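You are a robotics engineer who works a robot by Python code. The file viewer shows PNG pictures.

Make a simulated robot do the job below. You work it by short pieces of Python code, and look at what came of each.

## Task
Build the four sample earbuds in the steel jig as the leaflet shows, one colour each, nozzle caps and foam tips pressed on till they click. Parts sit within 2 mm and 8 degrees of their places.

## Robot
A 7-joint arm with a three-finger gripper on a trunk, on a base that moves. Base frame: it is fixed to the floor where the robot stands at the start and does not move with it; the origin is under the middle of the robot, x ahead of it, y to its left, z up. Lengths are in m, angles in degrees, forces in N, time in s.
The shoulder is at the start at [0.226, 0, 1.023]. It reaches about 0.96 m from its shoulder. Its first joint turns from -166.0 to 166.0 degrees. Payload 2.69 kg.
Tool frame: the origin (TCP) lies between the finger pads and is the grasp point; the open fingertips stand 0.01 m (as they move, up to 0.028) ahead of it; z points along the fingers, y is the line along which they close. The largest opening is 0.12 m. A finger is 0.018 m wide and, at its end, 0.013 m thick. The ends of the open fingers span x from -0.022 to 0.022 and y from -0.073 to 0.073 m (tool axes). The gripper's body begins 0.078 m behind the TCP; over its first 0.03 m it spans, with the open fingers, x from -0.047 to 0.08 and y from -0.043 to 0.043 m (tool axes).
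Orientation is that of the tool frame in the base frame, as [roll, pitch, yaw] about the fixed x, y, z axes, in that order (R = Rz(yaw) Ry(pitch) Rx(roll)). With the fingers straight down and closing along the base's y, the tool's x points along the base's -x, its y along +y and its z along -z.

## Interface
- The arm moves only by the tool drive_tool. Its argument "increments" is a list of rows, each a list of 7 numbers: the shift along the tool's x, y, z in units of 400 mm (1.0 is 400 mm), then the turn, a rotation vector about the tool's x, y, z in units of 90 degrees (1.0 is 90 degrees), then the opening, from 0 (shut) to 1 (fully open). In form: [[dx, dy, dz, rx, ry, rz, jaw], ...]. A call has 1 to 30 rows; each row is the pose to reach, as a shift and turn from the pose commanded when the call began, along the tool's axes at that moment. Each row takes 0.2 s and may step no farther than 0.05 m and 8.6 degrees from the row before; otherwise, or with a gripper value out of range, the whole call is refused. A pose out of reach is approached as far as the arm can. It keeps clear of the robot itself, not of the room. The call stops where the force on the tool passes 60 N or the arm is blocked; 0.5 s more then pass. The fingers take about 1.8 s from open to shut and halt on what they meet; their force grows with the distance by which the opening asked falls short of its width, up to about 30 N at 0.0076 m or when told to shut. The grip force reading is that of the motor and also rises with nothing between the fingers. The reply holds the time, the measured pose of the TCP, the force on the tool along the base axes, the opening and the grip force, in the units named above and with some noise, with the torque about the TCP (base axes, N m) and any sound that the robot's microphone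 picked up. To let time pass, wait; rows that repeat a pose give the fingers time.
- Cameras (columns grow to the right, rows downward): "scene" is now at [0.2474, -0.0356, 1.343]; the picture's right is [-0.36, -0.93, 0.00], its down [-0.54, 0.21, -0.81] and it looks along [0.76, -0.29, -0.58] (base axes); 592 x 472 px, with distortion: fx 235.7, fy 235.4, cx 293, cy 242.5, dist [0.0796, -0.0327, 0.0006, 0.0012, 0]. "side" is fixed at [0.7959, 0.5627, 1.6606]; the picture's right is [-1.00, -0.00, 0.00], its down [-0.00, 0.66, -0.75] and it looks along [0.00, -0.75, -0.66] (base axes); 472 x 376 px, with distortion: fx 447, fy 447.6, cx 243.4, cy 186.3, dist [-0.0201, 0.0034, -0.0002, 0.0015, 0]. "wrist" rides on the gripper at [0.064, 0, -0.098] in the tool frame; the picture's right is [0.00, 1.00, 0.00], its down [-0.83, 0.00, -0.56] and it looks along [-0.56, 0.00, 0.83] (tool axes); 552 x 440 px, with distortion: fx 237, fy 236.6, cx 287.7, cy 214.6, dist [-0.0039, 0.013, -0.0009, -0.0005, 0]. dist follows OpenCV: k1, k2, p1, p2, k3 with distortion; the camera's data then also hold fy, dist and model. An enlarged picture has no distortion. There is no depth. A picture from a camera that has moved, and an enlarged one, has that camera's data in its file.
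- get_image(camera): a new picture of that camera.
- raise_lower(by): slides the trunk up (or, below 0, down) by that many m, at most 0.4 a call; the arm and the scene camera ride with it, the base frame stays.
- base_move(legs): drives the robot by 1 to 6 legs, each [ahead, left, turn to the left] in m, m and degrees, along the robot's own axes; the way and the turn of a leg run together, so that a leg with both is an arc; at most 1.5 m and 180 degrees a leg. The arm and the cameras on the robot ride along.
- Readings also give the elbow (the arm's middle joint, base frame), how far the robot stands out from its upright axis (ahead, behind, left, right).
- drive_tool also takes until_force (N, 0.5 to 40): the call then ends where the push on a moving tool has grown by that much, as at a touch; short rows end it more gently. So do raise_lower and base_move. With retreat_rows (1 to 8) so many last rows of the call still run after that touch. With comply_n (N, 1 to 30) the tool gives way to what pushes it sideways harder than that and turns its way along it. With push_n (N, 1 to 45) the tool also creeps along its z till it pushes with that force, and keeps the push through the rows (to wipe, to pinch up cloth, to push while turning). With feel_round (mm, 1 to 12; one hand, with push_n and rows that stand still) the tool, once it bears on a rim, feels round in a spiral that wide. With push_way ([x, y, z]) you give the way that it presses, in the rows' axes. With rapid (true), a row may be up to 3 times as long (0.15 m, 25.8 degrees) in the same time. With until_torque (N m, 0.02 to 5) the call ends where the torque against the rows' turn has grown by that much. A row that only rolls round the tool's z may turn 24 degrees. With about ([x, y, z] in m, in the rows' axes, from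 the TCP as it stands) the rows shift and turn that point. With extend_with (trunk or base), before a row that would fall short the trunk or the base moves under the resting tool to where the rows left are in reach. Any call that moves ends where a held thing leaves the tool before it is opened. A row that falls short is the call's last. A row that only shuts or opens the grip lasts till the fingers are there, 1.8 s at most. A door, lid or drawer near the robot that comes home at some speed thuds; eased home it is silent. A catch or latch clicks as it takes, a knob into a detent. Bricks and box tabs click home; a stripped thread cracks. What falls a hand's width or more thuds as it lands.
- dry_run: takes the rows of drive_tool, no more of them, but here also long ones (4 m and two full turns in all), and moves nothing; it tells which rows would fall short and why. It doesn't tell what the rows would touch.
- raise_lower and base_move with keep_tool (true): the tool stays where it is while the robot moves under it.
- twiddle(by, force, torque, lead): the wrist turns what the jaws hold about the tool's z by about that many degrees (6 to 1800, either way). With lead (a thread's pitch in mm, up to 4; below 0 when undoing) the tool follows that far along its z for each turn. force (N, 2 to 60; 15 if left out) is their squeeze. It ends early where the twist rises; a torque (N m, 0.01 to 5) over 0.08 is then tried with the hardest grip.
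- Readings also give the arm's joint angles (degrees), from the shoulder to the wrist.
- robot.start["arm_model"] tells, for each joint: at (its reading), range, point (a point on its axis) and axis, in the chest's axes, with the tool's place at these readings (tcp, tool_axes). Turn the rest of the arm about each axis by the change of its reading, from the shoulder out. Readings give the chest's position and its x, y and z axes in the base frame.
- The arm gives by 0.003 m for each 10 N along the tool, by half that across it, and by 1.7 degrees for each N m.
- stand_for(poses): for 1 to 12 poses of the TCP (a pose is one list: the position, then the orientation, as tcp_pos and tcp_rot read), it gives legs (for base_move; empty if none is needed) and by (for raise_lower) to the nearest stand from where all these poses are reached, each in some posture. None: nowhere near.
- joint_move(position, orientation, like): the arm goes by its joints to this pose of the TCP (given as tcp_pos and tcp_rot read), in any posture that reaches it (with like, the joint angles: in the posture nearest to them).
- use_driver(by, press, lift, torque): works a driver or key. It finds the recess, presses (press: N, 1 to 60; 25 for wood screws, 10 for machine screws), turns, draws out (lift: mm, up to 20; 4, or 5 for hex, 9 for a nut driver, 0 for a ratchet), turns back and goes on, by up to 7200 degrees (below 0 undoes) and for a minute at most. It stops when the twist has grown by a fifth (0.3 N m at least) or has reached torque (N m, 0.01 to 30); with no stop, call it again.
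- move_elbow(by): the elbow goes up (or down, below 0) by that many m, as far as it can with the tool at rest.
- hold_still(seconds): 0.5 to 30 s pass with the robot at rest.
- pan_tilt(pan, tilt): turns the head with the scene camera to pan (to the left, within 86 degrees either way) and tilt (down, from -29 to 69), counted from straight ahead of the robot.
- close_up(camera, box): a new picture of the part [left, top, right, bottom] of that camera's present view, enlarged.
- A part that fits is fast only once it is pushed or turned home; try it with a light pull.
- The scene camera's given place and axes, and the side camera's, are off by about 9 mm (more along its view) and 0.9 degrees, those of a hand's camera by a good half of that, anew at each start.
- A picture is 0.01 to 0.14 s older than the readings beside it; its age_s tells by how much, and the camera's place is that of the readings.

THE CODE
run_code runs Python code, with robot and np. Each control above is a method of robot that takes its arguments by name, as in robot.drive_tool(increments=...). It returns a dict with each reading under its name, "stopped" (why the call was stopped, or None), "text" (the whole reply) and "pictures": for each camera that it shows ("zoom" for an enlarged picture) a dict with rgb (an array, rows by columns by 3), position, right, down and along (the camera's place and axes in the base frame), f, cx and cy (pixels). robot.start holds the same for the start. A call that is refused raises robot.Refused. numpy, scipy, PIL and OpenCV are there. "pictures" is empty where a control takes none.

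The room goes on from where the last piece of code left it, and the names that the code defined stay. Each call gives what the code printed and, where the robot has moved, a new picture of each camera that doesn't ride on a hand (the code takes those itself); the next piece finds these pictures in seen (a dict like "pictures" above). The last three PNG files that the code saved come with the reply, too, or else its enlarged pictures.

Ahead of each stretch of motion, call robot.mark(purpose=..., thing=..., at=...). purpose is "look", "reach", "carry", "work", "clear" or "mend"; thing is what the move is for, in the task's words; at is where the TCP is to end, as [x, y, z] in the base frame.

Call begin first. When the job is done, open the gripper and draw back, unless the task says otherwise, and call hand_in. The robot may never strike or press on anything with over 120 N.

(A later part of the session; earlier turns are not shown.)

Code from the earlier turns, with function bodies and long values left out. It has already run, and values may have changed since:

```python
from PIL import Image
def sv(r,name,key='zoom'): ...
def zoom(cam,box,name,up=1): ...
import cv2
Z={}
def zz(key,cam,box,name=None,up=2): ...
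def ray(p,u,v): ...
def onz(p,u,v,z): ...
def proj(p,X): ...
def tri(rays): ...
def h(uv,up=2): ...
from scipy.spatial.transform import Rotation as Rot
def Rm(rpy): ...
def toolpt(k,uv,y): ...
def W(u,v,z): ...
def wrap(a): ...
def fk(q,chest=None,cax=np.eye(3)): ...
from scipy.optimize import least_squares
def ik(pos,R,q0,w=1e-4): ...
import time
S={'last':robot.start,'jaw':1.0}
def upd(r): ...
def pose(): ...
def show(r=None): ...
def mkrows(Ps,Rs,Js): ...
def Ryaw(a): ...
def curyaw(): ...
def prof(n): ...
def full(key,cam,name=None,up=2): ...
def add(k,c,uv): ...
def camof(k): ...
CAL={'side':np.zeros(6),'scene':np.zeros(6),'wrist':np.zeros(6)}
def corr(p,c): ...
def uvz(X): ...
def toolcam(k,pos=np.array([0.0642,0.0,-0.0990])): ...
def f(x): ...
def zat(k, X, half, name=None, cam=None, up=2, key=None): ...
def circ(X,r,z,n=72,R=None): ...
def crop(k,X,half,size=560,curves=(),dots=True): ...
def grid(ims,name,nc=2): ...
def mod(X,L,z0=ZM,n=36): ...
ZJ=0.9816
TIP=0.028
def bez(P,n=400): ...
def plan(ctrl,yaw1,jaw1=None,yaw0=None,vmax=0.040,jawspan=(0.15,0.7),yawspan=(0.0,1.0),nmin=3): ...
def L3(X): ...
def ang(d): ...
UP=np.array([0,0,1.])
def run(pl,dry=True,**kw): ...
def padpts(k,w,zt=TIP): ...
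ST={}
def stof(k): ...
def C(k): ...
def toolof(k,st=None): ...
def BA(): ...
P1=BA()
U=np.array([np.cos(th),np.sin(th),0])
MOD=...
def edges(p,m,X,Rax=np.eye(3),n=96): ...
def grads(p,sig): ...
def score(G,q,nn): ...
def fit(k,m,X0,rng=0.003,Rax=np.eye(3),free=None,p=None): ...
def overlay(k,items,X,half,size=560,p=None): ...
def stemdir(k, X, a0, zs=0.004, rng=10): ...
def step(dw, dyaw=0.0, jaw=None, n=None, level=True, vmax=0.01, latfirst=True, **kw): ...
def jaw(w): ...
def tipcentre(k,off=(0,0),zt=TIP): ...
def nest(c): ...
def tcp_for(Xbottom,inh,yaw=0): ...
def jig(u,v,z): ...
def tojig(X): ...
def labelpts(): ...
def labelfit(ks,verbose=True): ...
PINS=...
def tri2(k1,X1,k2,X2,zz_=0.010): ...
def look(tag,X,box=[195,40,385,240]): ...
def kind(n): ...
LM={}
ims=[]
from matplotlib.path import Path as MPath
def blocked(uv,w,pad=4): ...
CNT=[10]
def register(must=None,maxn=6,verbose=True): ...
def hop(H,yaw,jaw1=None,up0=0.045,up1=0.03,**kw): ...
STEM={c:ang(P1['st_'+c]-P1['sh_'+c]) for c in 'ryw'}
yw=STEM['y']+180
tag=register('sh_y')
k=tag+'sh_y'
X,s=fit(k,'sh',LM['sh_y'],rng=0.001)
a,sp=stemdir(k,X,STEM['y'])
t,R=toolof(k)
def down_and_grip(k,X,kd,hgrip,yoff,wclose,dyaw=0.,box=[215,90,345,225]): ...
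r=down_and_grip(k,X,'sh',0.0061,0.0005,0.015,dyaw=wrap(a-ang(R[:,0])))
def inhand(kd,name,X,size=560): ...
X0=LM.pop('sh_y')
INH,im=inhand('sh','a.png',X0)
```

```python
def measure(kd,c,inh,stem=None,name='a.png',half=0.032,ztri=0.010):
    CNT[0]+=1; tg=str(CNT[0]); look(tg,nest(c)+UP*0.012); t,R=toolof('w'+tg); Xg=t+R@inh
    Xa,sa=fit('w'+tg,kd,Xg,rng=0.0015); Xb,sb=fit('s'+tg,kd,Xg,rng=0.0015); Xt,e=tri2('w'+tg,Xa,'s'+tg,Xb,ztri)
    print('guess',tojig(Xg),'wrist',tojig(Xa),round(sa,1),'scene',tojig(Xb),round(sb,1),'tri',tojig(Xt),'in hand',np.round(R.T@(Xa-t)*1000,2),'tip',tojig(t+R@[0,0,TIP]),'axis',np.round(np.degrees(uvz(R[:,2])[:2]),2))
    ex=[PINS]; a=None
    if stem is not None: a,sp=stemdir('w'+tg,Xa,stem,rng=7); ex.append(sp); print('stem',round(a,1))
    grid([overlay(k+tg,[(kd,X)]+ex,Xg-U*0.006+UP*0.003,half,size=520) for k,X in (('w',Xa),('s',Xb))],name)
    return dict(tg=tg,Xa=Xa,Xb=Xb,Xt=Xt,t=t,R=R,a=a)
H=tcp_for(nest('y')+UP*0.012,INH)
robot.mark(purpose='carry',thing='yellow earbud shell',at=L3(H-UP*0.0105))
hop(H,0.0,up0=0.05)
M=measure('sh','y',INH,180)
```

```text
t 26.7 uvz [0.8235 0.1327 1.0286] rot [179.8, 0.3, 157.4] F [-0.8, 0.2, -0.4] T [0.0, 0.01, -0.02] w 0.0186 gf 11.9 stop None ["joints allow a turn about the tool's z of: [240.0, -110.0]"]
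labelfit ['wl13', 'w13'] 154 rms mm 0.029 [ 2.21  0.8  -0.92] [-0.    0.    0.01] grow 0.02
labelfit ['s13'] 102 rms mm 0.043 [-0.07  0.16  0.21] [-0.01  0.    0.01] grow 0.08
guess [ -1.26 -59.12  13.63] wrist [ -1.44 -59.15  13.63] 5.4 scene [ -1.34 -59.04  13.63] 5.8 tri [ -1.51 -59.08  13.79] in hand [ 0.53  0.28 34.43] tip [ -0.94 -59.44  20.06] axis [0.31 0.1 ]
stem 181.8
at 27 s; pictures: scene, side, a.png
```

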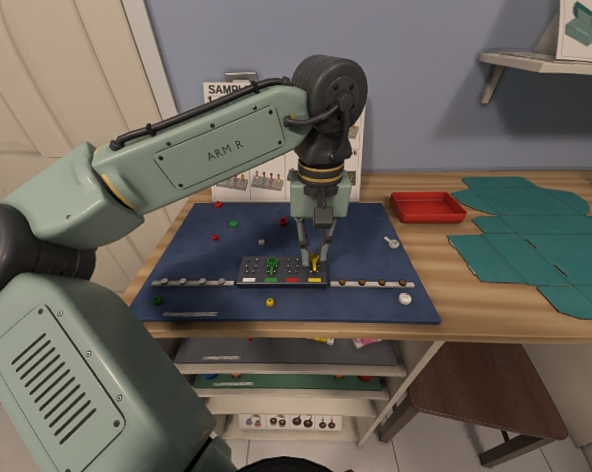

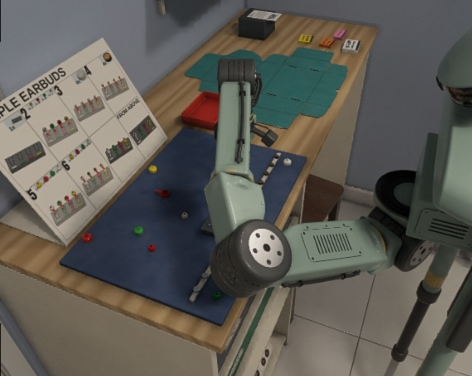

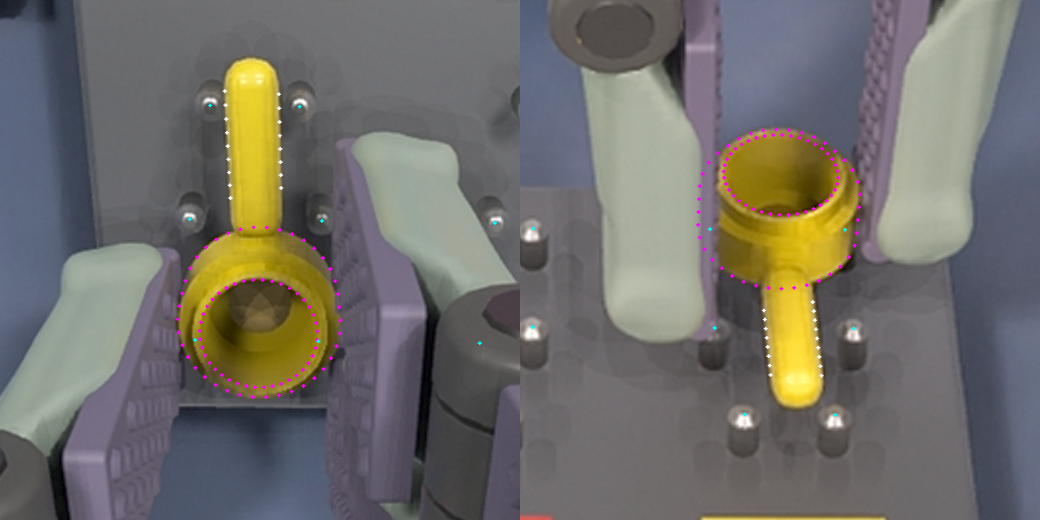

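```python
def place_shell(M,c):
    cur=(M['Xa']+M['Xt'])/2; dw=nest(c)-cur; dw[2]=ZJ+0.0079-(M['t']+M['R']@[0,0,TIP])[2]; print(np.round(uvz(dw)*1000,2))
    r=step(dw,dyaw=wrap(180-M['a']),vmax=0.004,until_force=3); time.sleep(0.3)
    return r
r=place_shell(M,'y')
M2=measure('sh','y',INH,180)
```

```text
[  1.48  -0.88 -12.16]
t 27.8 uvz [0.8251 0.1305 1.0155] rot [179.8, 0.3, 155.6] F [0.3, 0.0, 1.3] T [-0.02, -0.01, -0.01] w 0.0186 gf 11.6 stop None ["joints allow a turn about the tool's z of: [240.0, -110.0]"]
labelfit ['wl14', 'w14'] 144 rms mm 0.026 [ 1.49  0.28 -0.36] [-0.   -0.    0.01] grow 0.01
labelfit ['s14'] 102 rms mm 0.044 [0.   0.12 0.18] [-0.01  0.    0.02] grow 0.07
guess [  0.33 -60.17   1.65] wrist [  0.17 -60.2    1.65] 5.4 scene [  0.31 -59.84   1.65] 5.7 tri [  0.1  -60.     1.86] in hand [ 0.51  0.27 34.43] tip [  0.64 -60.49   8.09] axis [0.3  0.12]
stem 180.0
at 28 s; pictures: scene, side, a.png
```

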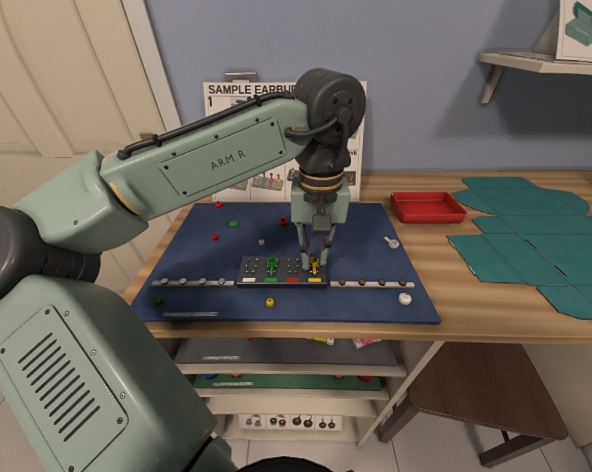

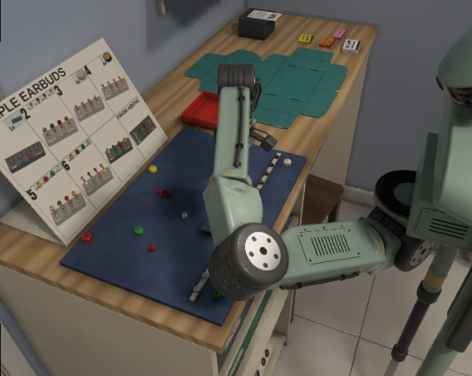

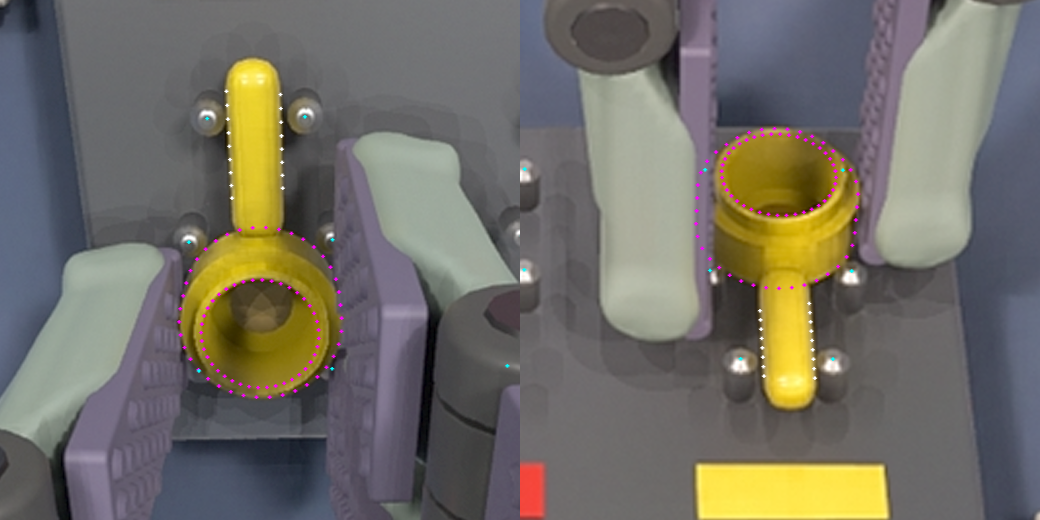

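```python
robot.mark(purpose='clear',thing='yellow earbud shell',at=L3(pose()[0]+UP*0.02))
jaw(0.027); time.sleep(0.3)
def check_seated(kd,c,z=0.0,name='b.png'):
    CNT[0]+=1; tg=str(CNT[0]); look(tg,nest(c)+UP*0.008); Xg=nest(c)+UP*z
    Xa,sa=fit('w'+tg,kd,Xg,rng=0.0015); Xb,sb=fit('s'+tg,kd,Xg,rng=0.0015); Xt,e=tri2('w'+tg,Xa,'s'+tg,Xb,MOD[kd]['top']*0.00085)
    print('seated: wrist',tojig(Xa),round(sa,1),'scene',tojig(Xb),round(sb,1),'tri',tojig(Xt))
    grid([overlay(k+tg,[(kd,X)],Xg-U*0.005+UP*0.005,0.026,size=420) for k,X in (('w',Xa),('s',Xb))],name); return Xa,Xb,Xt
check_seated('sh','y',-0.0004)
X=LM['sh_r']
robot.mark(purpose='reach',thing='red earbud shell',at=L3(X+UP*0.034))
r=hop(X+UP*(0.012+0.014+TIP),STEM['r']); print(r['joint angles'])
tag=register('sh_r'); k=tag+'sh_r'
X,s=fit(k,'sh',LM['sh_r'],rng=0.001); a,sp=stemdir(k,X,STEM['r']); t,R=toolof(k); print(np.round(R.T@(X-t)*1000,2),a,ang(R[:,0]))
grid([overlay(k,[('sh',X),sp],X+UP*.006,0.034)],'c.png',1)
```

```text
t 28.8 uvz [0.8256 0.1311 1.0155] rot [179.8, 0.3, 155.7] F [0.1, 0.8, 0.1] T [0.03, -0.03, -0.03] w 0.0271 gf 0.1 stop None ['mean force: [0.14, -0.16, 0.66]', "joints allow a turn about the tool's z of: [240.0, -110.0]"]
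labelfit ['wl15', 'w15'] 144 rms mm 0.025 [ 0.75 -0.32 -0.66] [0.   0.   0.01] grow 0.01
labelfit ['s15'] 102 rms mm 0.044 [-0.05  0.26  0.47] [-0.01 -0.    0.  ] grow 0.06
seated: wrist [  0.45 -60.35  -0.4 ] 6.4 scene [  0.39 -60.3   -0.4 ] 7.2 tri [  0.51 -60.34  -0.52]
t 30.8 uvz [0.9804 0.199  1.0205] rot [-179.8, -0.2, 153.1] F [-0.8, 0.4, 0.5] T [-0.02, 0.03, 0.02] w 0.0271 gf 0.1 stop None ["joints allow a turn about the tool's z of: [210.0, -140.0]"]
[-49.0, 107.9, 73.2, 88.0, -108.4, -106.6, -39.2]
register [('sh_r', 5.7), ('cap_g', 3.8), ('cap_r', 4.5)] res mm [-0.03 -0.08  0.24  0.12 -0.1  -0.03] shift uvz [-0.28  1.63  0.52] vs reading [0.03 0.8  0.72] rot [ 0.01 -0.01  0.02]
[ 0.53 -0.58 55.63] -4.488555296296454 175.97858218002412
at 31 s; pictures: scene, side, b.png, c.png
```

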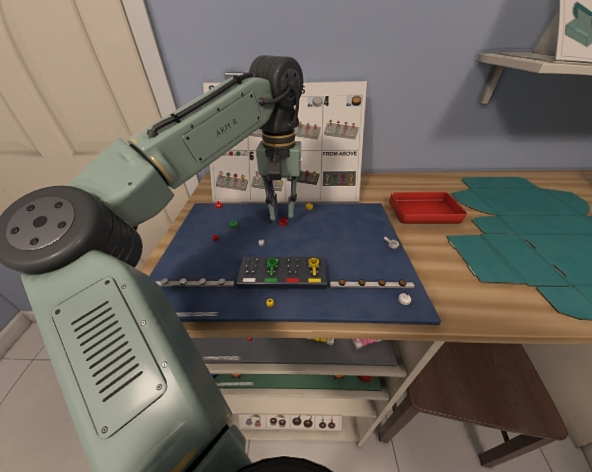

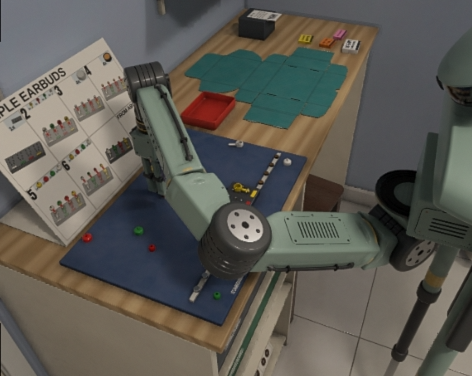

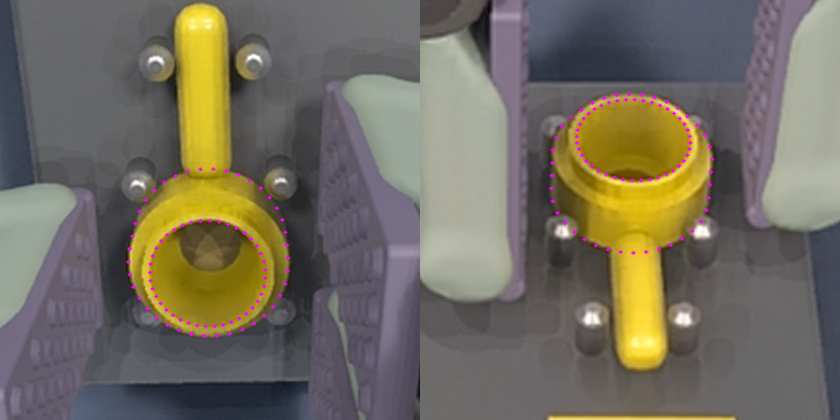

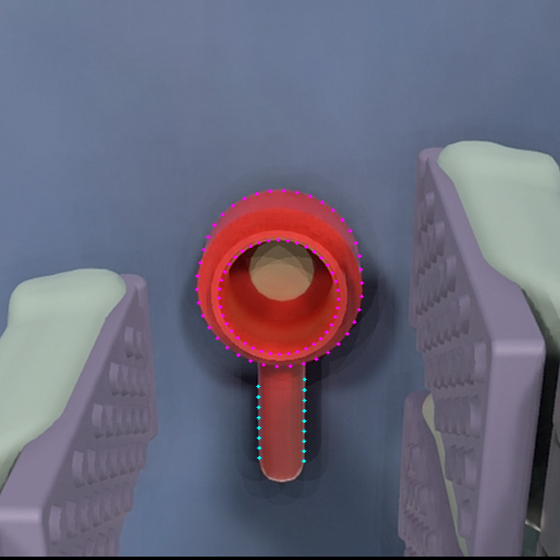

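```python
r=down_and_grip(k,X,'sh',0.0061,0.0005,0.015,dyaw=wrap(a+180-ang(R[:,0])))
X0=LM.pop('sh_r'); INH,im=inhand('sh','a.png',X0); grid([im],'b.png',1)
assert 0.017<r['grip_width']<0.0205
def look(tag,X,box=None):
    p=full('wf'+tag,'wrist'); q=proj(C('wf'+tag),labelpts()[0]); lo=np.maximum(q.min(0)-12,0); hi=np.minimum(q.max(0)+12,[552,440])
    zz('wl'+tag,'wrist',[float(lo[0]),float(lo[1]),float(hi[0]),float(hi[1])])
    zz('w'+tag,'wrist',[200,65,370,245] if abs(S['yaw'])<90 else [200,105,370,265]); zat('s2',X,0.03,key='s'+tag)
    labelfit(['wl'+tag,'w'+tag]); labelfit('s'+tag)
H=tcp_for(nest('r')+UP*0.012,INH,-180)
robot.mark(purpose='carry',thing='red earbud shell',at=L3(H-UP*0.0105))
hop(H,-180.0,up0=0.055,up1=0.035)
M=measure('sh','r',INH,180)
Image.fromarray(Z['wl'+M['tg']]['rgb']).save('c.png')
```

```text
descend [ -0.75  -1.12 -21.52]
t 31.8 uvz [0.9797 0.198  0.9981] rot [-179.9, -0.1, 152.6] F [0.3, -1.0, 0.3] T [-0.01, -0.01, 0.0] w 0.0271 gf 0.0 stop None ["joints allow a turn about the tool's z of: [210.0, -140.0]"]
t 32.9 uvz [0.9796 0.1982 0.9981] rot [-179.9, -0.1, 152.3] F [-0.2, 0.6, 0.9] T [-0.01, -0.06, 0.0] w 0.0187 gf 11.4 stop None ['mean force: [-0.01, 0.1, -0.13]', "joints allow a turn about the tool's z of: [210.0, -140.0]"]
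register [] res mm [] shift uvz [0. 0. 0.] vs reading [ 0.06 -0.94  0.4 ] rot [0. 0. 0.]
in hand [-0.32  0.62 32.9 ] 4.8
t 38.9 uvz [0.827  0.1712 1.0279] rot [179.9, 0.0, -22.6] F [0.3, -0.1, 0.3] T [0.03, 0.01, -0.01] w 0.0187 gf 11.3 stop None ["joints allow a turn about the tool's z of: [60.0, -50.0]"]
labelfit ['wl18', 'w18'] 85 rms mm 0.325 [ 1.16 -0.31 -9.62] [0.   0.01 0.79] grow 0.57
labelfit ['s18'] 137 rms mm 0.046 [-0.1   0.16  0.26] [-0.01 -0.    0.01] grow 0.06
guess [  5.85 -21.51  20.77] wrist [  5.95 -21.37  20.77] 5.4 scene [  6.13 -23.24  20.77] 2.5 tri [  6.02 -22.31  20.9 ] in hand [-0.21  0.48 32.9 ] tip [  6.17 -20.85  25.66] axis [-0.04 -0.5 ]
stem 179.8
at 39 s; pictures: scene, side, b.png, a.png, c.png
```

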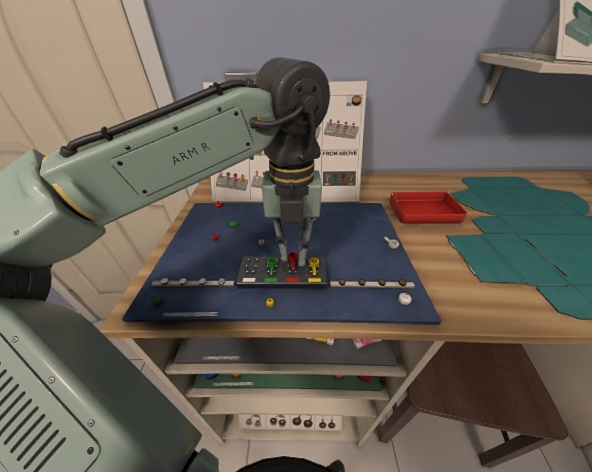

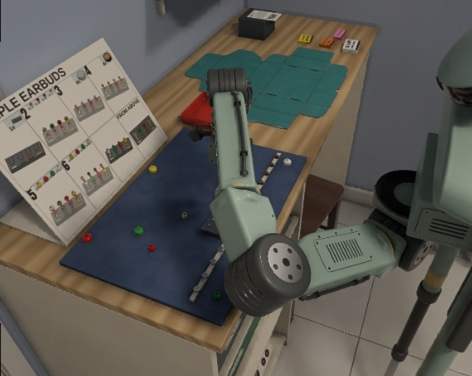

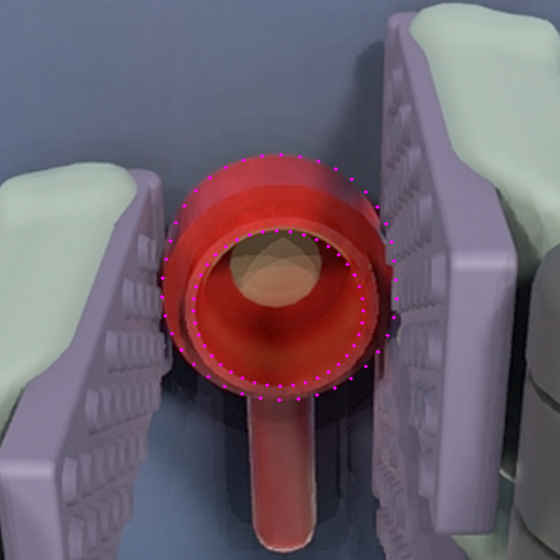

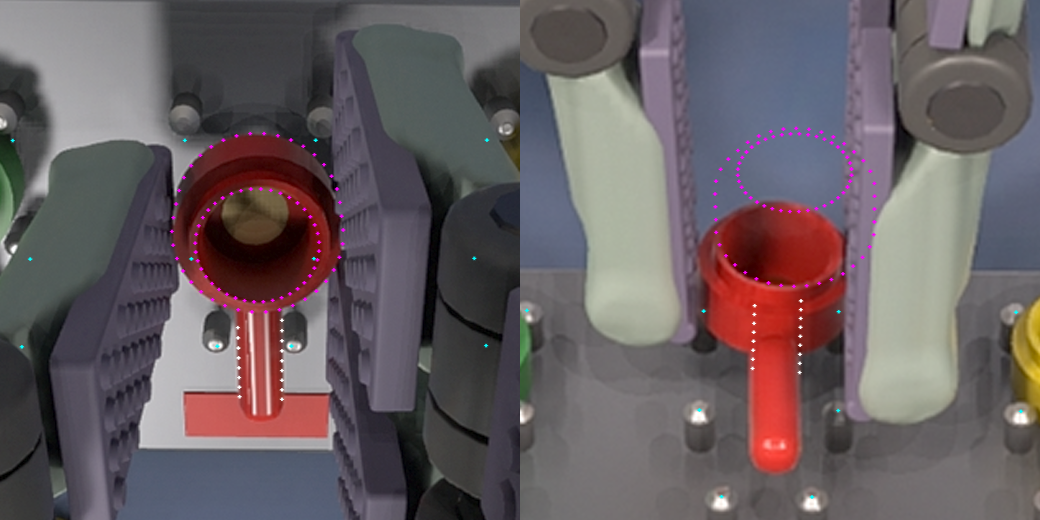

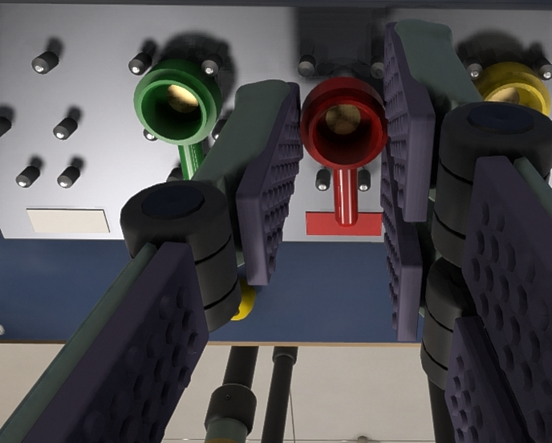

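```python
tg=M['tg']; ST.pop(stof('w'+tg))
def pinfit(ks,verbose=True):
    # fit the round tops of the pins, then the camera's shift
    obs=[]; w=S['last']['grip_width']; k0=ks
    pc=C(k0); ims=[]
    for i,P in enumerate(PINS):
        if blocked(proj(pc,circ(P,0.003,P[2],8)),w): continue
        if any(np.linalg.norm(proj(pc,P)[0]-proj(pc,X)[0])<19 for X in HIDE): continue
        k=k0+'p%d'%i; zat(k0,P,0.008,key=k); obs.append((i,k))
    return obs
t,R=toolof('w'+tg)
HIDE=[nest('g')+UP*0.009,nest('y')+UP*0.009,t+R@[0,0,0.024]]
ob=pinfit('wf'+tg); print([o[0] for o in ob])
grid([overlay(k,[PINS[i:i+1]],PINS[i],0.005,size=250) for i,k in ob],'a.png',4)
```

```text
[0, 1, 2, 3, 4, 5, 6, 7, 16, 19]
at 39 s; pictures: a.png
```

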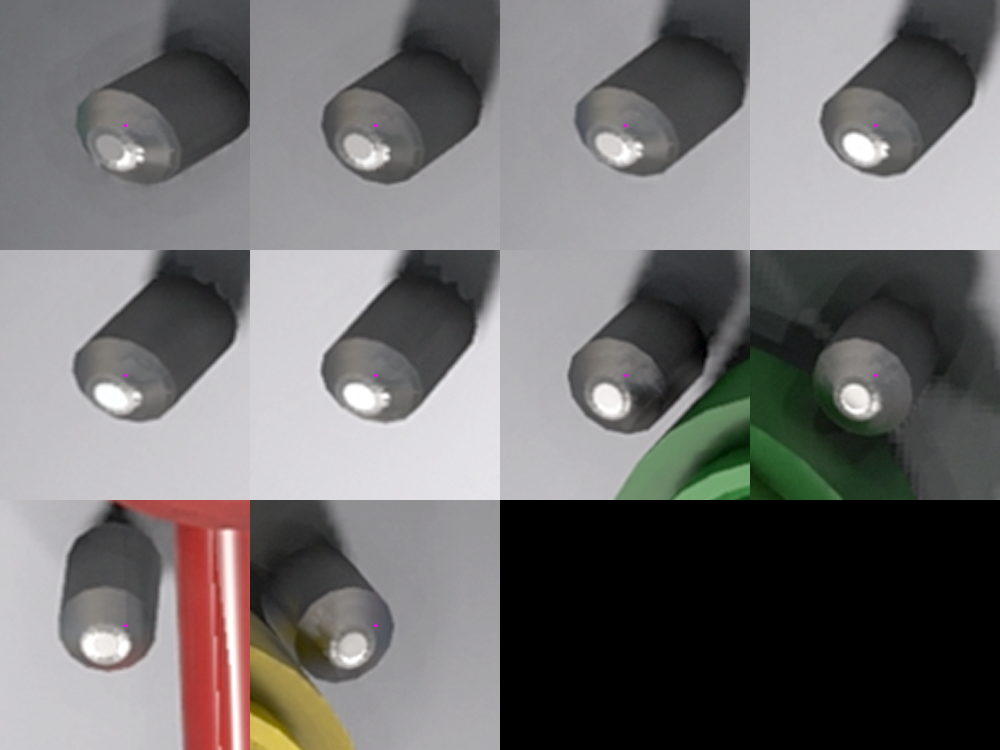

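```python
pp=[(110,151),(109,149),(112,147),(107,146),(110,147),(107,146),(106,148),(104,148),(105,144),(100,146)]
D=[]
for (i,k),q in zip(ob,pp):
    p=C(k); uv=proj(p,PINS[i])[0]; hw=0.005*p['f']/((PINS[i]-p['position'])@p['along']); D.append((k,PINS[i],uv+(np.array(q)-125)*hw/125))
def f(x):
    res=[]
    for k,X,uv in D:
        p=corr(corr(Z[k],x),CAL['wrist']); res.append((proj(p,X)[0]-uv)/p['f']*((X-p['position'])@p['along'])/0.0001)
    return np.concatenate(res+[x/[.0012,.0012,.0012,.0007,.0007,.0007]])
s=least_squares(f,np.zeros(6),x_scale=0.001); print(np.round(s.x[:3]*1000,2),np.round(np.degrees(s.x[3:]),2),np.round(s.fun*0.1,2)); ST[stof('w'+tg)]=s.x
def remeasure(tg,kd,inh,stem=None,name='a.png',half=0.032,ztri=0.010,rng=0.002):
    t,R=toolof('w'+tg); Xg=t+R@inh
    Xa,sa=fit('w'+tg,kd,Xg,rng=rng); Xb,sb=fit('s'+tg,kd,Xg,rng=rng); Xt,e=tri2('w'+tg,Xa,'s'+tg,Xb,ztri)
    print('guess',tojig(Xg),'wrist',tojig(Xa),round(sa,1),'scene',tojig(Xb),round(sb,1),'tri',tojig(Xt),'in hand',np.round(R.T@(Xa-t)*1000,2),'tip',tojig(t+R@[0,0,TIP]),'axis',np.round(np.degrees(uvz(R[:,2])[:2]),2))
    ex=[PINS]; a=None
    if stem is not None: a,sp=stemdir('w'+tg,Xa,stem,rng=7); ex.append(sp); print('stem',round(a,1),round(stemdir('s'+tg,Xb,stem,rng=7)[0],1))
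    grid([overlay(k+tg,[(kd,X)]+ex,Xg-U*0.006+UP*0.003,half,size=520) for k,X in (('w',Xa),('s',Xb))],name)
    return dict(tg=tg,Xa=Xa,Xb=Xb,Xt=Xt,t=t,R=R,a=a)
M=remeasure(tg,'sh',np.array([0,0.0005,0.0337]),180)
```

```text
[ 0.9  -0.79 -0.4 ] [-0.   -0.01  0.03] [ 0.   -0.1  -0.02 -0.03 -0.09  0.01  0.06  0.04 -0.03 -0.02  0.06  0.01  0.03  0.    0.06 -0.01 -0.05  0.05 -0.02  0.03  0.08 -0.07 -0.03 -0.   -0.03  0.07]
guess [  1.42 -20.88  12.04] wrist [  0.78 -20.81  12.04] 5.5 scene [  2.4  -21.16  12.04] 5.6 tri [  1.29 -21.02  13.13] in hand [-0.64  0.42 33.7 ] tip [  1.42 -20.38  17.74] axis [-0.04 -0.06]
stem 180.6 179.4
at 39 s; pictures: a.png
```

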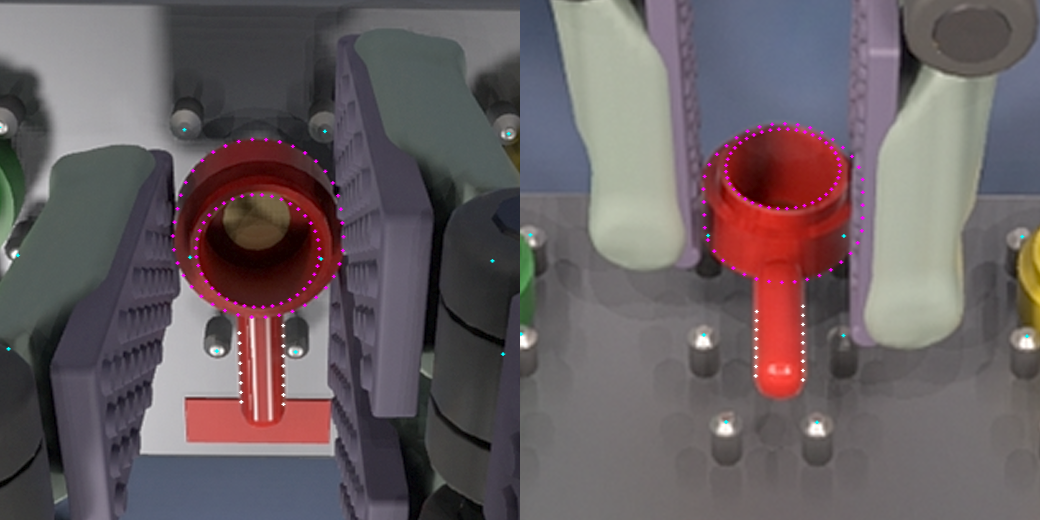

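```python
M['Xa']=M['Xt']; M['a']=180.2
r=place_shell(M,'r')
zat('s2',nest('r')+UP*0.008,0.03,key='s19'); labelfit('s19')
Xb,sb=fit('s19','sh',nest('r')+UP*0.0033,rng=0.0015); print(tojig(Xb))
zz('w19','wrist',[200,105,370,265])
grid([overlay('w19',[],nest('r')+UP*0.005,0.03,size=520),overlay('s19',[('sh',Xb),PINS],nest('r')+UP*0.005,0.03,size=520)],'a.png')
```

```text
[-1.29  1.02 -9.84]
t 40.0 uvz [0.8248 0.1717 1.0171] rot [179.9, 0.0, -23.0] F [-0.1, -0.2, 0.0] T [0.0, 0.01, -0.02] w 0.0187 gf 11.1 stop None ["joints allow a turn about the tool's z of: [60.0, -60.0]"]
labelfit ['s19'] 137 rms mm 0.051 [-0.01  0.15  0.33] [-0.01 -0.   -0.  ] grow 0.07
[  0.07 -20.2    3.3 ]
at 40 s; pictures: scene, side, a.png
```

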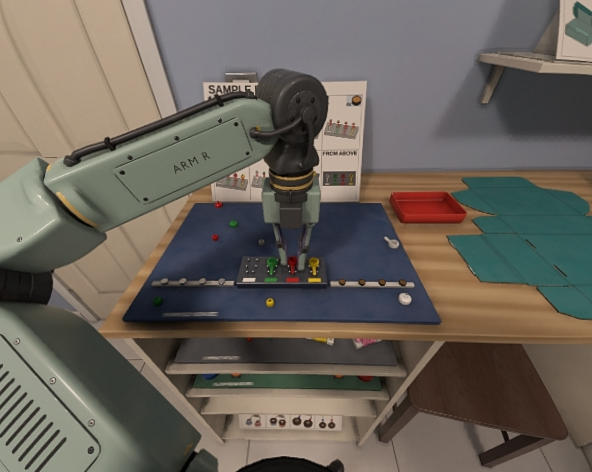

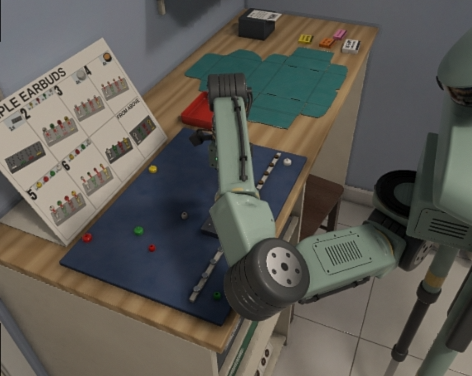

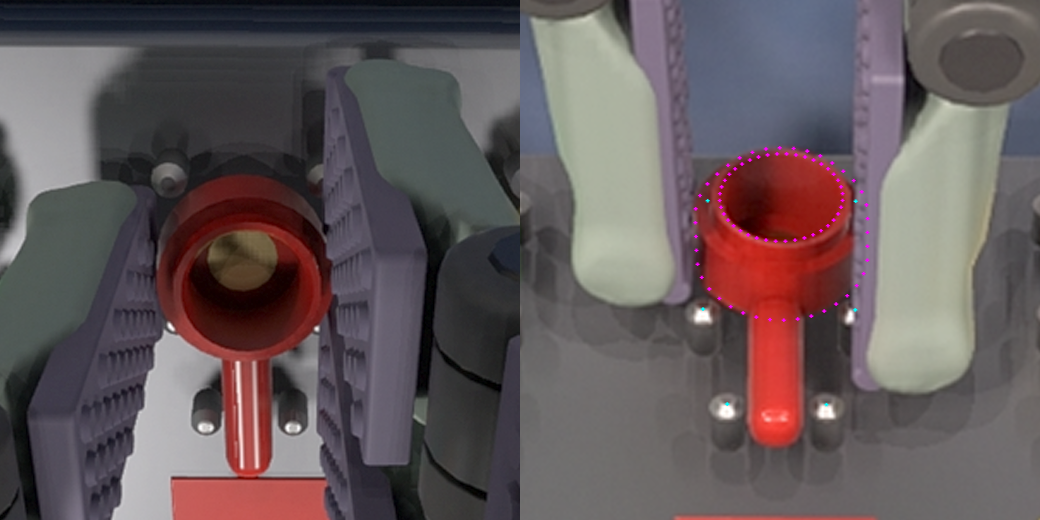

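```python
robot.mark(purpose='clear',thing='red earbud shell',at=L3(pose()[0]+UP*0.02))
jaw(0.026); time.sleep(0.3)
zat('s2',nest('r')+UP*0.008,0.03,key='s20'); labelfit('s20')
Xb,sb=fit('s20','sh',nest('r')-UP*0.0005,rng=0.0015); print(tojig(Xb)); im1=overlay('s20',[('sh',Xb),PINS],nest('r')+UP*0.005,0.03,size=520)
assert np.linalg.norm(tojig(Xb)[:2]-[0,-20])<1.0
X=LM['sh_w']
robot.mark(purpose='reach',thing='white earbud shell',at=L3(X+UP*0.034))
r=hop(X+UP*(0.012+0.014+TIP),STEM['w']-180); print(r['joint angles'])
tag=register('sh_w'); k=tag+'sh_w'
X,s=fit(k,'sh',LM['sh_w'],rng=0.001); a,sp=stemdir(k,X,STEM['w']); t,R=toolof(k); print(np.round(R.T@(X-t)*1000,2),a,ang(R[:,0]))
grid([im1,overlay(k,[('sh',X),sp],X+UP*.006,0.034,size=520)],'c.png',2)
```

```text
t 40.6 uvz [0.8248 0.1717 1.0171] rot [179.9, 0.0, -23.0] F [0.9, 0.0, -0.1] T [0.0, 0.01, 0.04] w 0.0262 gf 0.1 stop None ['mean force: [0.01, -0.26, 0.27]', "joints allow a turn about the tool's z of: [60.0, -60.0]"]
labelfit ['s20'] 137 rms mm 0.05 [-0.01  0.15  0.32] [-0.01 -0.   -0.  ] grow 0.07
[  0.63 -19.82  -0.5 ]
t 43.0 uvz [ 0.8992 -0.0468  1.0189] rot [-179.4, 0.1, 1.4] F [0.2, 0.7, -0.7] T [-0.01, 0.01, 0.01] w 0.0262 gf 0.0 stop None ["joints allow a turn about the tool's z of: [90.0, -250.0]"]
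[-25.1, 115.5, 77.7, 94.9, -116.9, -99.4, 82.3]
register [('sh_w', 7.6), ('drv1', 7.4), ('drv0', 7.2)] res mm [-0.   -0.11 -0.01  0.04  0.03  0.06] shift uvz [ 0.62 -1.07  0.61] vs reading [0.73 0.72 1.14] rot [-0.    0.01 -0.02]
[-1.18 -0.48 54.45] 22.63441663786141 24.29064087373492
at 43 s; pictures: scene, side, c.png
```

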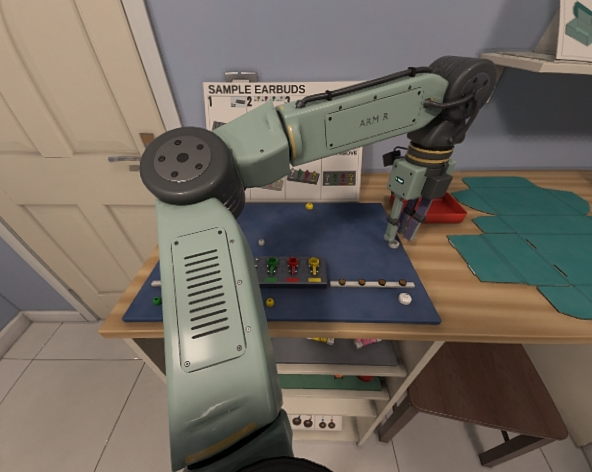

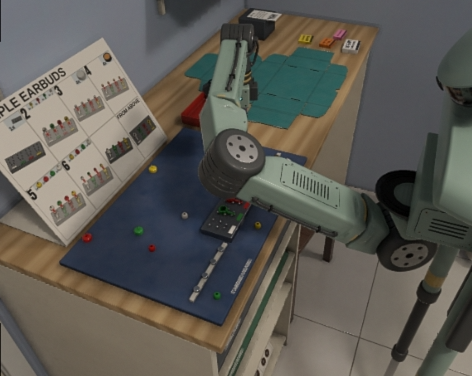

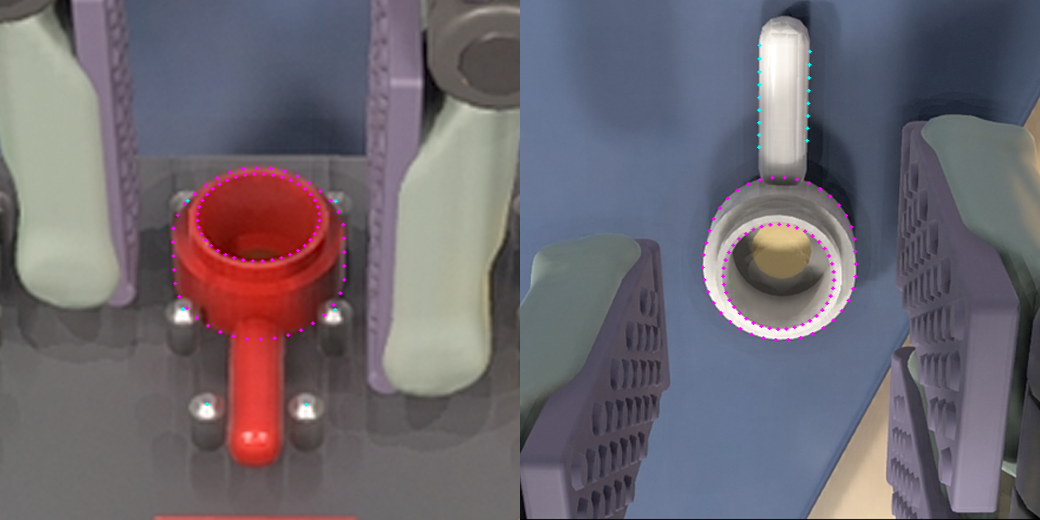

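```python
def aim(t,R,vtool,Xt,dyaw=0.):
    rv=np.cross(R[:,2],-UP); S['tiltfix']=rv
    Rn=Rot.from_rotvec(rv+np.array([0,0,np.radians(dyaw)])).as_matrix()@R
    return Xt-Rn@np.array(vtool)-t
def down_and_grip(k,X,kd,hgrip,yoff,wclose,dyaw=0.):
    t,R=toolof(k); dw=aim(t,R,[0,yoff,TIP],X+UP*hgrip,dyaw); print('descend',np.round(uvz(dw)*1000,2),'tilt',np.round(np.degrees(S['tiltfix']),2))
    step(dw,dyaw=dyaw,vmax=0.009); time.sleep(0.2)
    r=jaw(wclose); time.sleep(0.3); return r
r=down_and_grip(k,X,'sh',0.0061,0.0005,0.015,dyaw=wrap(a-ang(R[:,0])))
X0=LM.pop('sh_w'); INH,im=inhand('sh','a.png',X0); grid([im],'b.png',1)
assert 0.017<r['grip_width']<0.0205
H=tcp_for(nest('w')+UP*0.012,INH,0)
robot.mark(purpose='carry',thing='white earbud shell',at=L3(H-UP*0.0105))
hop(H,0.0,up0=0.055,up1=0.035)
M=measure('sh','w',INH,180)
```

```text
descend [ -1.78   0.86 -20.34] tilt [-0.56 -0.13  0.  ]
t 44.0 uvz [ 0.8972 -0.0449  0.9985] rot [179.7, -0.3, -0.4] F [0.2, -0.4, -0.8] T [-0.02, -0.02, -0.02] w 0.0262 gf 0.0 stop None ["joints allow a turn about the tool's z of: [90.0, -260.0]"]
t 44.8 uvz [ 0.897  -0.0449  0.9987] rot [179.7, -0.3, -0.4] F [0.3, 0.9, 0.5] T [0.01, 0.03, 0.0] w 0.0188 gf 11.5 stop None ['mean force: [-0.07, -0.09, 0.15]', "joints allow a turn about the tool's z of: [90.0, -260.0]"]
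register [('drv1', 7.2), ('drv0', 7.1)] res mm [ 0.07  0.01 -0.07 -0.02] shift uvz [1.27 0.28 0.27] vs reading [0.09 0.75 0.95] rot [ 0. -0.  0.]
in hand [-0.03  0.35 34.05] 7.1
t 50.2 uvz [0.8236 0.2525 1.0276] rot [-179.8, -0.1, 157.0] F [-0.5, 0.2, 0.3] T [-0.01, -0.02, 0.01] w 0.0188 gf 11.2 stop None ["joints allow a turn about the tool's z of: [220.0, 0.0]"]
labelfit ['wl21', 'w21'] 216 rms mm 0.03 [ 0.15  0.19 -0.55] [-0.    0.02 -0.05] grow 0.01
labelfit ['s21'] 108 rms mm 0.05 [0.01 0.16 0.06] [-0.01  0.    0.01] grow 0.06
guess [-1.46 61.05 12.13] wrist [-1.61 61.03 12.13] 5.2 scene [-1.37 61.47 12.13] 5.7 tri [-2.02 61.16 12.86] in hand [ 0.12  0.34 34.05] tip [-1.48 60.72 18.18] axis [-0.08 -0.24]
stem 181.6
at 50 s; pictures: scene, side, b.png, a.png
```

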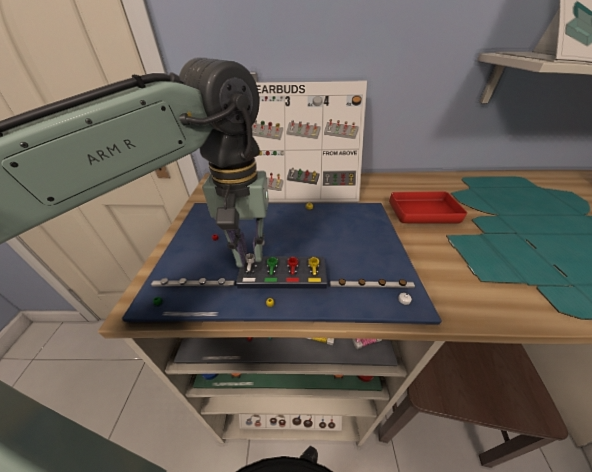

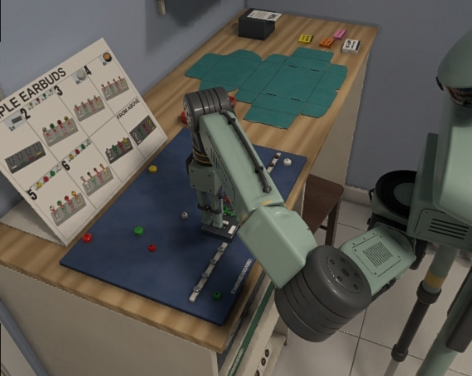

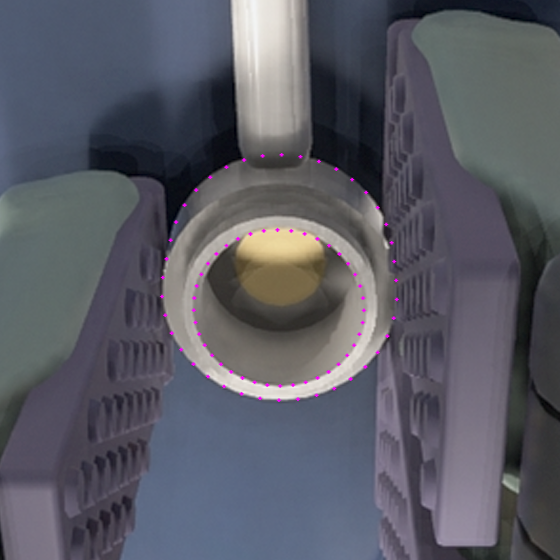

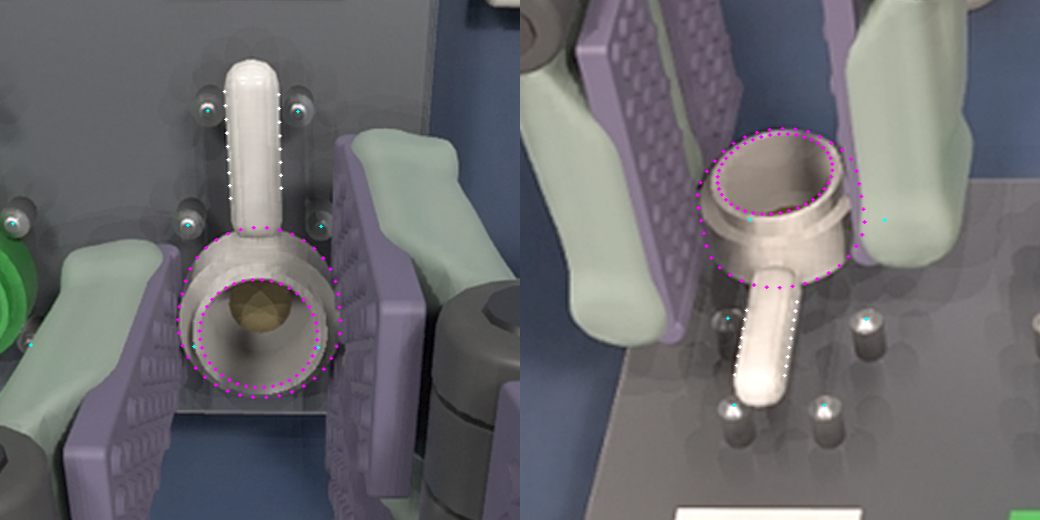

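```python
M['Xt']=(M['Xt']+M['Xa'])/2
r=place_shell(M,'w')
M2=measure('sh','w',INH,180)
assert np.linalg.norm(tojig(M2['Xa'])[:2]-[0,60])<0.8
robot.mark(purpose='clear',thing='white earbud shell',at=L3(pose()[0]+UP*0.02))
jaw(0.026); time.sleep(0.3)
check_seated('sh','w',-0.0004)
tg=str(CNT[0]); ims=[]
for i in (4,10,16,22):
    zat('wf'+tg,PINS[i],0.008,key='pp%d'%i); ims.append(overlay('pp%d'%i,[PINS[i:i+1],PINS[i:i+1]+UP*0.001,circ(PINS[i],0.0019,ZJ+0.0003,16)],PINS[i]-UP*0.002,0.006,size=300))
grid(ims,'c.png',4)
```

```text
[  1.71  -1.06 -10.28]
t 51.4 uvz [0.8266 0.2503 1.0175] rot [-179.8, -0.1, 155.8] F [-0.6, 1.0, 1.4] T [0.05, -0.01, -0.01] w 0.0188 gf 11.8 stop None ["joints allow a turn about the tool's z of: [220.0, 0.0]"]
labelfit ['wl22', 'w22'] 200 rms mm 0.027 [ 0.68  1.01 -1.95] [-0.   -0.01 -0.  ] grow 0.01
labelfit ['s22'] 108 rms mm 0.053 [0.06 0.09 0.13] [-0.    0.    0.01] grow 0.06
guess [ 0.94 59.8   3.19] wrist [ 0.82 59.79  3.19] 5.3 scene [ 0.97 60.48  3.19] 6.2 tri [ 0.24 60.04  4.12] in hand [ 0.09  0.34 34.05] tip [ 0.91 59.47  9.25] axis [-0.13 -0.17]
stem 180.2
Traceback (most recent call last):
  File "code43", line 5, in <module>
    assert np.linalg.norm(tojig(M2['Xa'])[:2]-[0,60])<0.8
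           ^^^^^^^^^^^^^^^^^^^^^^^^^^^^^^^^^^^^^^^^^^^^^^
AssertionError
at 51 s; pictures: scene, side, a.png
```

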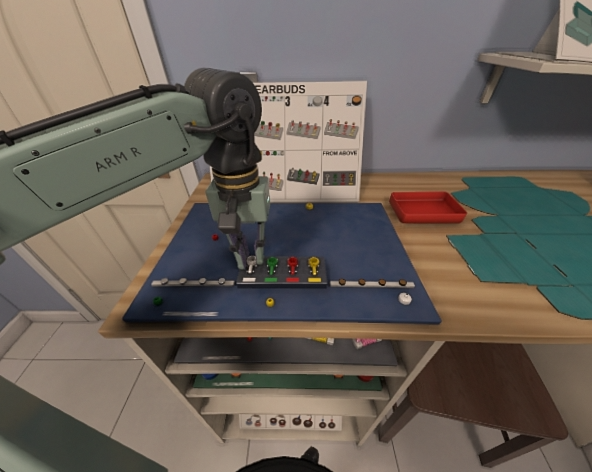

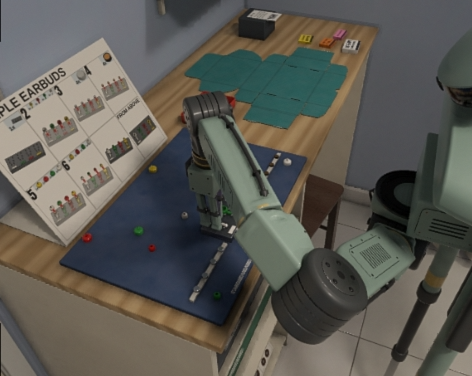

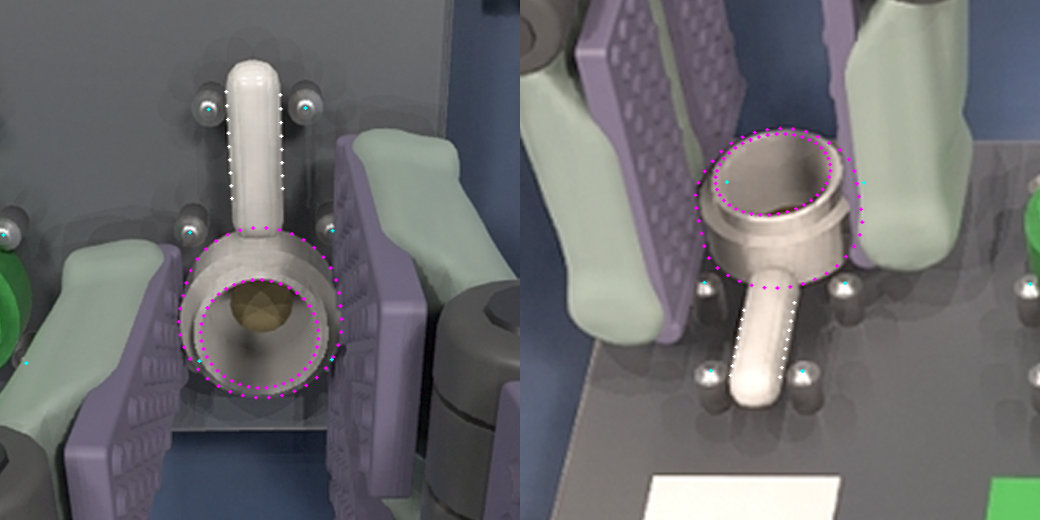

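```python
step(-U*0.0006-UP*0.0012,n=2,until_force=3); time.sleep(0.3)
M2=measure('sh','w',INH,180)
```

```text
t 52.0 uvz [0.8263 0.2507 1.0169] rot [-179.8, -0.1, 155.8] F [1.0, 0.7, 2.6] T [0.0, -0.08, 0.03] w 0.0188 gf 11.2 stop None ["joints allow a turn about the tool's z of: [220.0, 0.0]"]
labelfit ['wl23', 'w23'] 200 rms mm 0.028 [ 0.01  0.03 -1.41] [ 0.   -0.03  0.1 ] grow 0.01
labelfit ['s23'] 108 rms mm 0.055 [0.05 0.13 0.1 ] [-0.01  0.    0.01] grow 0.06
guess [ 0.64 59.87  2.12] wrist [ 0.53 59.86  2.12] 5.2 scene [ 0.68 60.61  2.12] 5.8 tri [-0.11 60.13  3.13] in hand [ 0.08  0.34 34.05] tip [ 0.62 59.54  8.18] axis [-0.11 -0.22]
stem 180.2
at 52 s; pictures: scene, side, a.png
```

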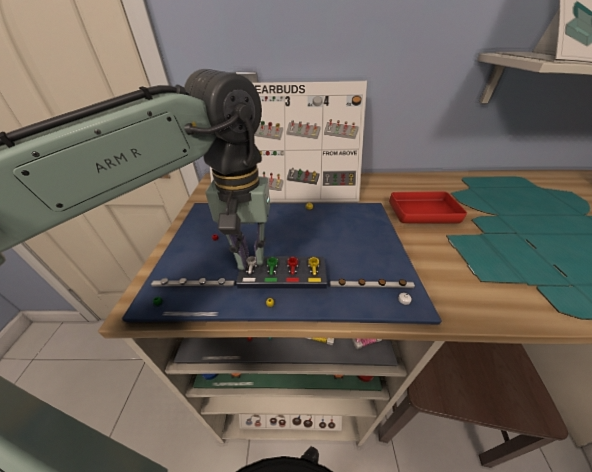

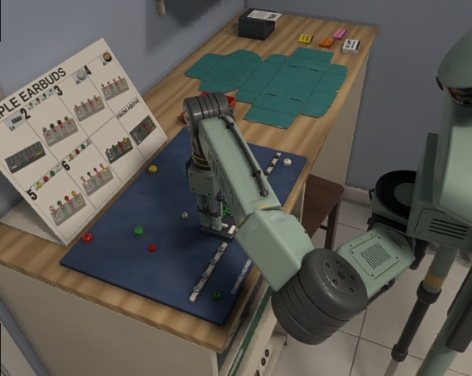

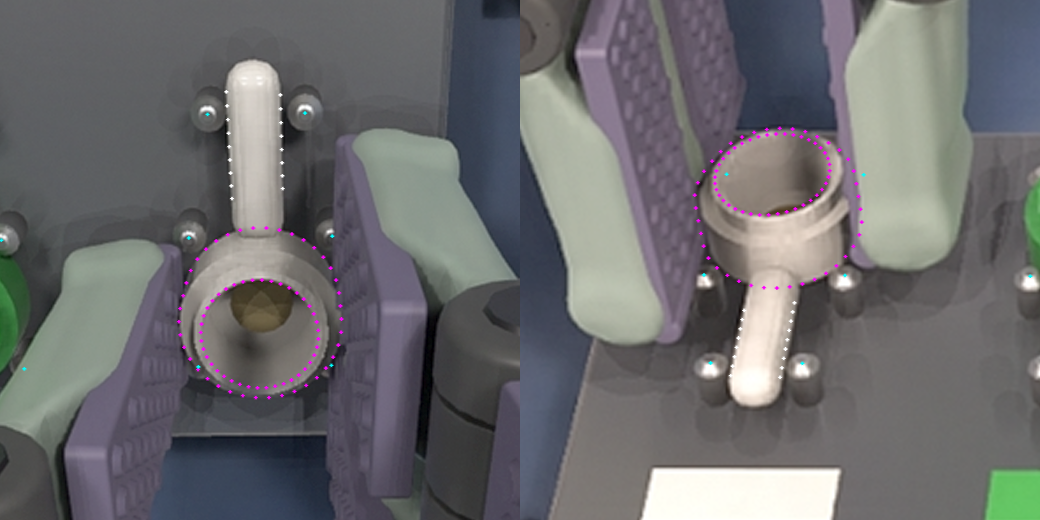

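```python
robot.mark(purpose='clear',thing='white earbud shell',at=L3(pose()[0]+UP*0.02))
jaw(0.026); time.sleep(0.3)
check_seated('sh','w',-0.0004)
tg=str(CNT[0]); ims=[]
for i in (4,10,16,22):
    zat('wf'+tg,PINS[i],0.008,key='pp%d'%i); ims.append(overlay('pp%d'%i,[PINS[i:i+1],PINS[i:i+1]+UP*0.001,circ(PINS[i],0.0019,ZJ+0.0003,16)],PINS[i]-UP*0.002,0.006,size=300))
grid(ims,'c.png',4)
```

```text
t 52.6 uvz [0.8256 0.2503 1.0161] rot [-179.9, -0.1, 155.8] F [0.4, 0.1, -0.4] T [0.02, 0.0, -0.01] w 0.0261 gf 0.1 stop None ['mean force: [0.15, 0.22, 0.79]', "joints allow a turn about the tool's z of: [220.0, 0.0]"]
labelfit ['wl24', 'w24'] 197 rms mm 0.026 [ 0.82  1.06 -0.36] [-0.   -0.01  0.01] grow 0.01
labelfit ['s24'] 108 rms mm 0.048 [0.02 0.12 0.06] [-0.01  0.    0.02] grow 0.06
seated: wrist [ 0.62 59.71 -0.4 ] 6.1 scene [ 0.6  59.85 -0.4 ] 6.1 tri [ 0.52 59.77 -0.27]
at 53 s; pictures: scene, side, b.png, c.png
```

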